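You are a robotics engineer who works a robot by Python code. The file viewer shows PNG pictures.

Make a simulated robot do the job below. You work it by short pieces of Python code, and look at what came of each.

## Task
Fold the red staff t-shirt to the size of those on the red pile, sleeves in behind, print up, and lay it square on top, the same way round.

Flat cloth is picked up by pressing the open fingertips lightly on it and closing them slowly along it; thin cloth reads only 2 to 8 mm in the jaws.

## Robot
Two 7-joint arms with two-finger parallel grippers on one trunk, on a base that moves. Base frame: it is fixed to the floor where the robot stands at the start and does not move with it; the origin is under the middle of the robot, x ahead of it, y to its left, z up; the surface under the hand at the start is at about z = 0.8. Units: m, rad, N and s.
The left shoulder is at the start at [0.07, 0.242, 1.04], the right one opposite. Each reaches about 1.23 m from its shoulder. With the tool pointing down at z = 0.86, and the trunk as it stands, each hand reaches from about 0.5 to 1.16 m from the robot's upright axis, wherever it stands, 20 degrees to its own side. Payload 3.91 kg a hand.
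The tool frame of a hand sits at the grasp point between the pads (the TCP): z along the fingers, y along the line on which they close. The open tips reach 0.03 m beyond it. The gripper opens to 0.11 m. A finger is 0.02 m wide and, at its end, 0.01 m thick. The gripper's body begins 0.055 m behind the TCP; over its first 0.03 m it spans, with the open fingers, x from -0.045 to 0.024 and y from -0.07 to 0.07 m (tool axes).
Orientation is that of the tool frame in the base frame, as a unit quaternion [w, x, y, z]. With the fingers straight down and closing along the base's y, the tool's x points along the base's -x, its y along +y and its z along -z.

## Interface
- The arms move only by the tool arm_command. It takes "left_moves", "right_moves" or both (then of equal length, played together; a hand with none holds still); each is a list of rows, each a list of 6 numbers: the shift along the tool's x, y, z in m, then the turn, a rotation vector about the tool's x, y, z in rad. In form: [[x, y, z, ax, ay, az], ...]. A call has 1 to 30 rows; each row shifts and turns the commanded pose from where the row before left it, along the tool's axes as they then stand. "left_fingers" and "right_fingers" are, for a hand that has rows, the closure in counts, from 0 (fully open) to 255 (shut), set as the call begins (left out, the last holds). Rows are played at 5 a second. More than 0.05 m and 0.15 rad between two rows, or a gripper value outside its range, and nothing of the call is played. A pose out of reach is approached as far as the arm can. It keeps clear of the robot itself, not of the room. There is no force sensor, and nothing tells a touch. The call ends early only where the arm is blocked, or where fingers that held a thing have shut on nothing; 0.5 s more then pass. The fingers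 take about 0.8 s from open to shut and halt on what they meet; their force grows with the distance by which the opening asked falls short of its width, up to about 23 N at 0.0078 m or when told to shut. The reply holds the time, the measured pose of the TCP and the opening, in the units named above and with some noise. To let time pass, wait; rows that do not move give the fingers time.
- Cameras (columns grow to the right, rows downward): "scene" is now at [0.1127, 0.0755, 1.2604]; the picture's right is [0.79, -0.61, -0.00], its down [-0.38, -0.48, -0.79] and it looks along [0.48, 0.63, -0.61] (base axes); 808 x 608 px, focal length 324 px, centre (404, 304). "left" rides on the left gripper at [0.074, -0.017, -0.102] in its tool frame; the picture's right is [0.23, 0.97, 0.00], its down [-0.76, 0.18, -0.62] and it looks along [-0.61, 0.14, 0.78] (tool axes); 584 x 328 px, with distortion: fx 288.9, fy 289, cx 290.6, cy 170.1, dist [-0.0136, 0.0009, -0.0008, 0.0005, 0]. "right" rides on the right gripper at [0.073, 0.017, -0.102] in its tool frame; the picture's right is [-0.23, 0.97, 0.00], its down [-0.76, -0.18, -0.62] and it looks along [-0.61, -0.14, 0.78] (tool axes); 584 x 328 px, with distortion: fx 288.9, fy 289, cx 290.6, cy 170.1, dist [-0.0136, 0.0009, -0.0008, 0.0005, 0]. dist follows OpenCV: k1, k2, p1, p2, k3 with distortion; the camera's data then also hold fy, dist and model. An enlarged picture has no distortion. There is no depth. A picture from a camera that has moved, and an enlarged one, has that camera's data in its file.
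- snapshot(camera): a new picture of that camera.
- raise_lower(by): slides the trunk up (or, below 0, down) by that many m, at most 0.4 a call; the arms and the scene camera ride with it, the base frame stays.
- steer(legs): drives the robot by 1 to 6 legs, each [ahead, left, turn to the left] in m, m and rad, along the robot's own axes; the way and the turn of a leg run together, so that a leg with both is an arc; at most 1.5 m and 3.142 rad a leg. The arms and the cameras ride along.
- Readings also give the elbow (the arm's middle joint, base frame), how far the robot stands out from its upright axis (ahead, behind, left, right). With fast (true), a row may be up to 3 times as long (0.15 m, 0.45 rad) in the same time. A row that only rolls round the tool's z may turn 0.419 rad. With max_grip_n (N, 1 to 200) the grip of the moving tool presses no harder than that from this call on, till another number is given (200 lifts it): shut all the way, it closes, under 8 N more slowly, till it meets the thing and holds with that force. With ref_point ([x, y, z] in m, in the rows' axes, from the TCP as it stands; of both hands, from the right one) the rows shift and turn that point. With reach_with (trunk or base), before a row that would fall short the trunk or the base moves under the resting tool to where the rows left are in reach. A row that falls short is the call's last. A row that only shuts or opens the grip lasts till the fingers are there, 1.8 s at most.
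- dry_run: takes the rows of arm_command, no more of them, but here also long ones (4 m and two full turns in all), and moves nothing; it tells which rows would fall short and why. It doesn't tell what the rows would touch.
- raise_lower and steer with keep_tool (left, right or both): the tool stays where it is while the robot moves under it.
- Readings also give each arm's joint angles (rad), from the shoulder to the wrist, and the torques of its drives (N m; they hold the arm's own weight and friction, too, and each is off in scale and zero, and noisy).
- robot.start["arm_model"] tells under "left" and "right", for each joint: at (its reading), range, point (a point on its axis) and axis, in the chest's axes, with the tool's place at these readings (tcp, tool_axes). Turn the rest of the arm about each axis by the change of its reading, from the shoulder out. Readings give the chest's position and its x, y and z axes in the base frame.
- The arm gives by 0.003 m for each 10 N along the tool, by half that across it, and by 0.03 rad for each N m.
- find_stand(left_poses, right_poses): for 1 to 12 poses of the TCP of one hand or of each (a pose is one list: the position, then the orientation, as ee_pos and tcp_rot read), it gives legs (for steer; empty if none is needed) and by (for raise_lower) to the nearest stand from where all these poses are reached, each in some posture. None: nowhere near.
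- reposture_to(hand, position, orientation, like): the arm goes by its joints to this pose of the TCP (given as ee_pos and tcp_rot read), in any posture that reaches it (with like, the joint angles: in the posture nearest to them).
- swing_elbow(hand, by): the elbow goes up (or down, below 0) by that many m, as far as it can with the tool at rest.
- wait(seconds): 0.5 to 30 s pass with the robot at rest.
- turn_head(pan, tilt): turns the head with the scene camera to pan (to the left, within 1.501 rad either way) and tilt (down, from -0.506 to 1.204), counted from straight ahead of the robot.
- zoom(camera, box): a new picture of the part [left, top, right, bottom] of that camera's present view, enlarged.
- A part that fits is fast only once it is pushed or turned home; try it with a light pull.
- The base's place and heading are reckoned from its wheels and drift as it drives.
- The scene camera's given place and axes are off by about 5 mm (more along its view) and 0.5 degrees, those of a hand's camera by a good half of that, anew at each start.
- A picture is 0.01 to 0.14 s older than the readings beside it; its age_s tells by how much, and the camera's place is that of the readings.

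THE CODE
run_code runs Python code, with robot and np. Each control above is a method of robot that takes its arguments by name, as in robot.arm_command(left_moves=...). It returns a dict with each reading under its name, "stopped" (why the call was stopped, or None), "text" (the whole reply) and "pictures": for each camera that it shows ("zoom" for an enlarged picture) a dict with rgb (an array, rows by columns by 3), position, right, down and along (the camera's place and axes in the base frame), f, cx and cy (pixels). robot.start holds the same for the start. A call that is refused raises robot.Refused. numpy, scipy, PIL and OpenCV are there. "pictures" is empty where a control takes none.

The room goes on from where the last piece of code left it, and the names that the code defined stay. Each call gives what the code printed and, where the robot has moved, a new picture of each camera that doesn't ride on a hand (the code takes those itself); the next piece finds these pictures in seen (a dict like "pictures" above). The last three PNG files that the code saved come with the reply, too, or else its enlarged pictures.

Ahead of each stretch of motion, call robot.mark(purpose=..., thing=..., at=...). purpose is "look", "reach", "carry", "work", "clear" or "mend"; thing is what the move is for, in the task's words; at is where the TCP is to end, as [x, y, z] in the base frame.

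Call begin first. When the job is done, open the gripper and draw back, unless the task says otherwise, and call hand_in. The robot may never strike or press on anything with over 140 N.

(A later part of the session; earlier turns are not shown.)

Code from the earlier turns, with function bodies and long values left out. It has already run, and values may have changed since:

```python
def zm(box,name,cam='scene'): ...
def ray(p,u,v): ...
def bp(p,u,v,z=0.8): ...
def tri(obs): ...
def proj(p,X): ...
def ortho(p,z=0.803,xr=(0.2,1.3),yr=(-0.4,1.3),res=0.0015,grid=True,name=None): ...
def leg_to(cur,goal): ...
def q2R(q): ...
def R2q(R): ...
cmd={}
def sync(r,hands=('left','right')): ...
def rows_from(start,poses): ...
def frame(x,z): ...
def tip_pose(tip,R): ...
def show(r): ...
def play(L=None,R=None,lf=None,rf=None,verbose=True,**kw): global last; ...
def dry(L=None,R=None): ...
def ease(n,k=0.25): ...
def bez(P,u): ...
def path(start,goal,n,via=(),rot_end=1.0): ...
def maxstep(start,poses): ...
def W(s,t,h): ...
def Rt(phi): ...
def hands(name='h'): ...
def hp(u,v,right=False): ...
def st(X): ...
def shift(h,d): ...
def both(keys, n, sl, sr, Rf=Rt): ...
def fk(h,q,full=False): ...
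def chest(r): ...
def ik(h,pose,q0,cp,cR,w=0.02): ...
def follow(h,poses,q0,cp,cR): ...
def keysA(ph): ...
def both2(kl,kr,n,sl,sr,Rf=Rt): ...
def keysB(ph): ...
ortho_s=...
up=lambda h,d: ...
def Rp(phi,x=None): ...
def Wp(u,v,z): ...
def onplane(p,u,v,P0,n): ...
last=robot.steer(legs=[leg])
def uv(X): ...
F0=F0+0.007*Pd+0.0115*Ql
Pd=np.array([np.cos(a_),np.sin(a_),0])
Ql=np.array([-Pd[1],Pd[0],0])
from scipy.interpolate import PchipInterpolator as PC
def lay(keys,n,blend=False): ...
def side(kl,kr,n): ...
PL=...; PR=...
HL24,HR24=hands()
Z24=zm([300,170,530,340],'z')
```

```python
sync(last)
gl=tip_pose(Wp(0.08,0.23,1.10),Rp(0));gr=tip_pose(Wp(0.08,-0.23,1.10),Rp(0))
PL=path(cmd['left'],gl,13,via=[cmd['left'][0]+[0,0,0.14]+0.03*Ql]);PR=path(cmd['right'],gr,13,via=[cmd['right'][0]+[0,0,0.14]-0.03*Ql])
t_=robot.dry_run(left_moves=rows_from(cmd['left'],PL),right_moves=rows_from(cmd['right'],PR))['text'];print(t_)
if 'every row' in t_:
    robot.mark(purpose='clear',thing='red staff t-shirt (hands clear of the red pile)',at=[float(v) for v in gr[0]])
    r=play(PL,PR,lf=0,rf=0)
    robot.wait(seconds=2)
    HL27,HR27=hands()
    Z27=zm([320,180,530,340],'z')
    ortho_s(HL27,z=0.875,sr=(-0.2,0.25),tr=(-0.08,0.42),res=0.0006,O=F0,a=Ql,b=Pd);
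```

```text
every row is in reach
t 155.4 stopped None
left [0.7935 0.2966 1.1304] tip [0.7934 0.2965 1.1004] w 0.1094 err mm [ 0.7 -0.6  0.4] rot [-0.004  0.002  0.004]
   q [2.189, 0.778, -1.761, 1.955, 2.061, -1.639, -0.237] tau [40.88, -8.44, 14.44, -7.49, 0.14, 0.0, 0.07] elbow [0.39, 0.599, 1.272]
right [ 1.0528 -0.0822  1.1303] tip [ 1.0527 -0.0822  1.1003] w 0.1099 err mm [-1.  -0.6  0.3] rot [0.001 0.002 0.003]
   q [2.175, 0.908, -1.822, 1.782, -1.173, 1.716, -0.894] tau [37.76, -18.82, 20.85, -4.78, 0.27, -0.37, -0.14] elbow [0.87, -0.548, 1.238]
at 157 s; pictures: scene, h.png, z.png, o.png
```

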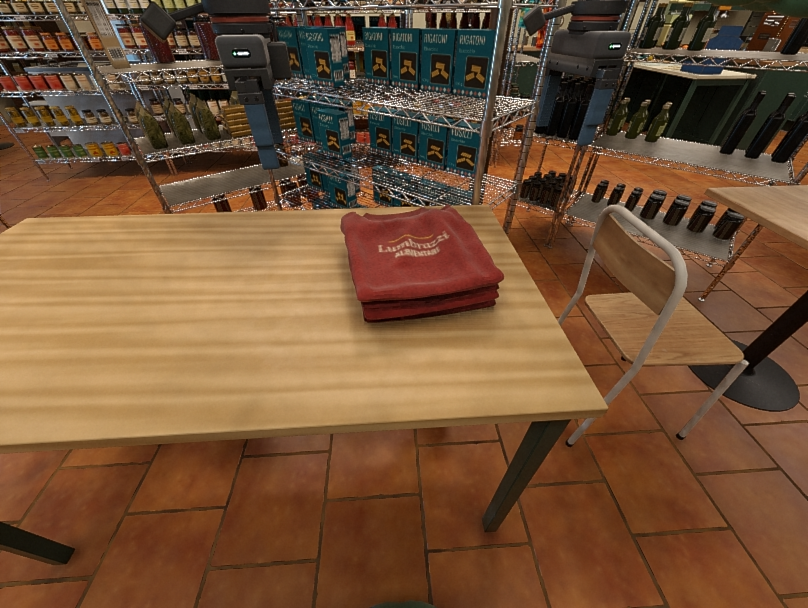

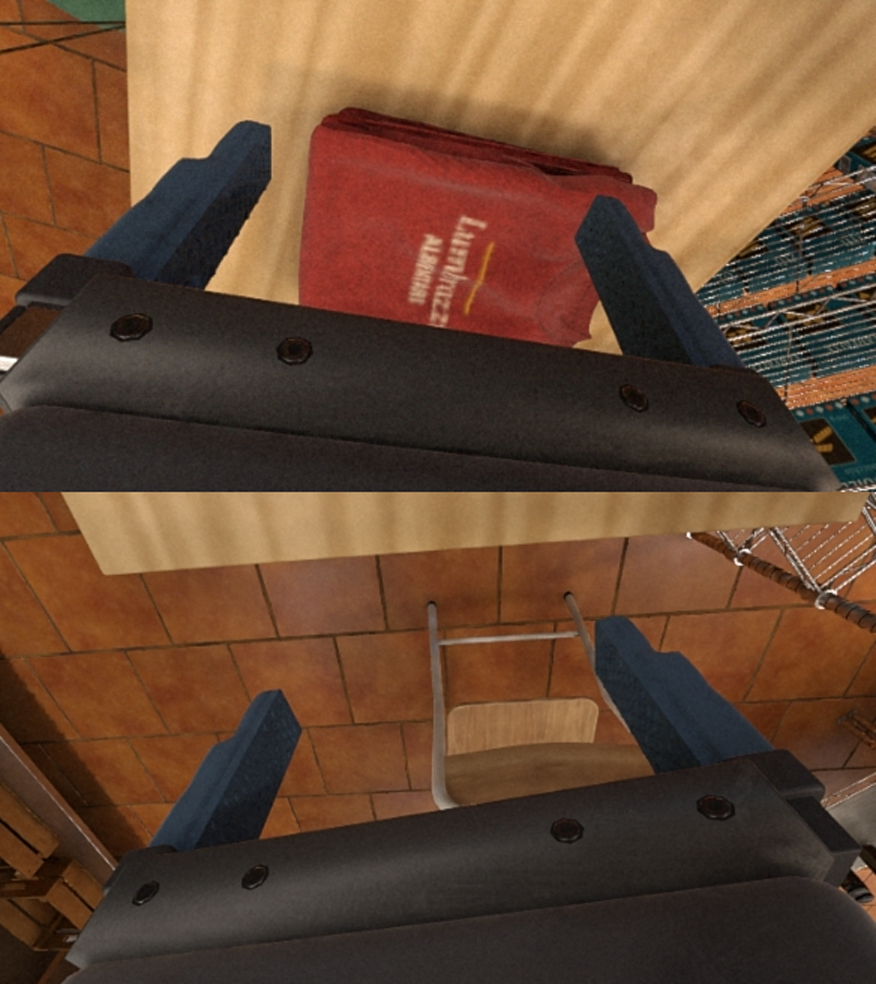

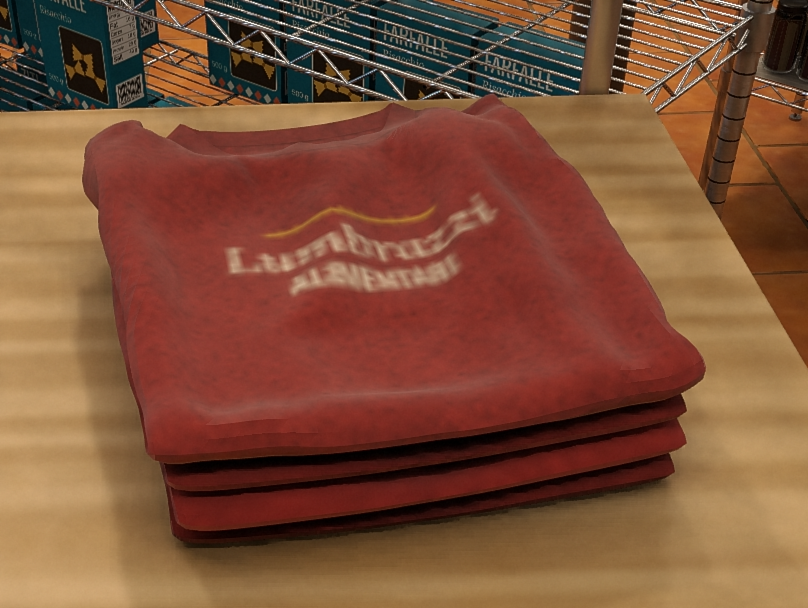

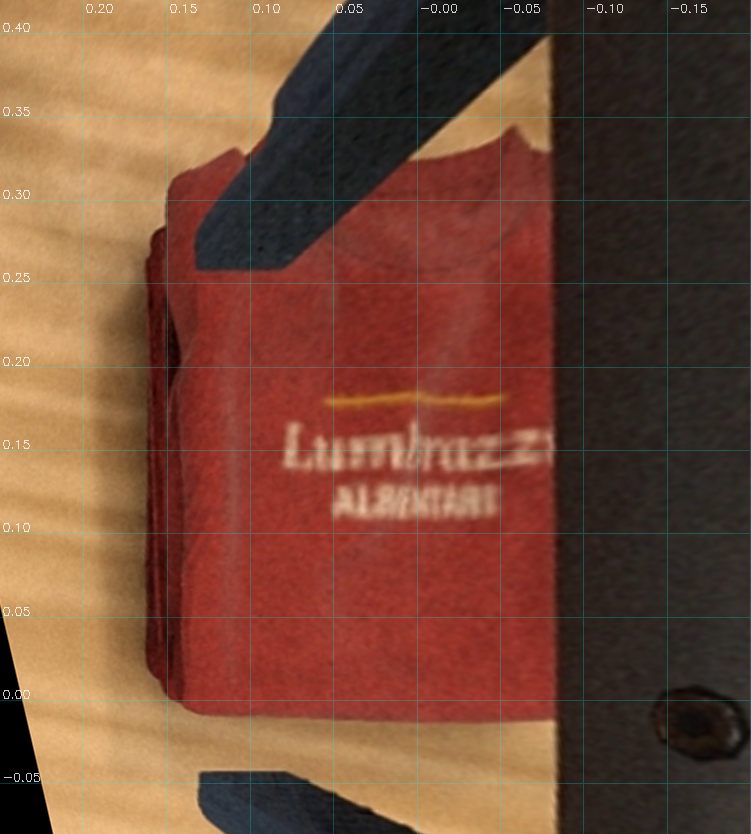

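Request:
hand_in()

```text
Handed in.
```

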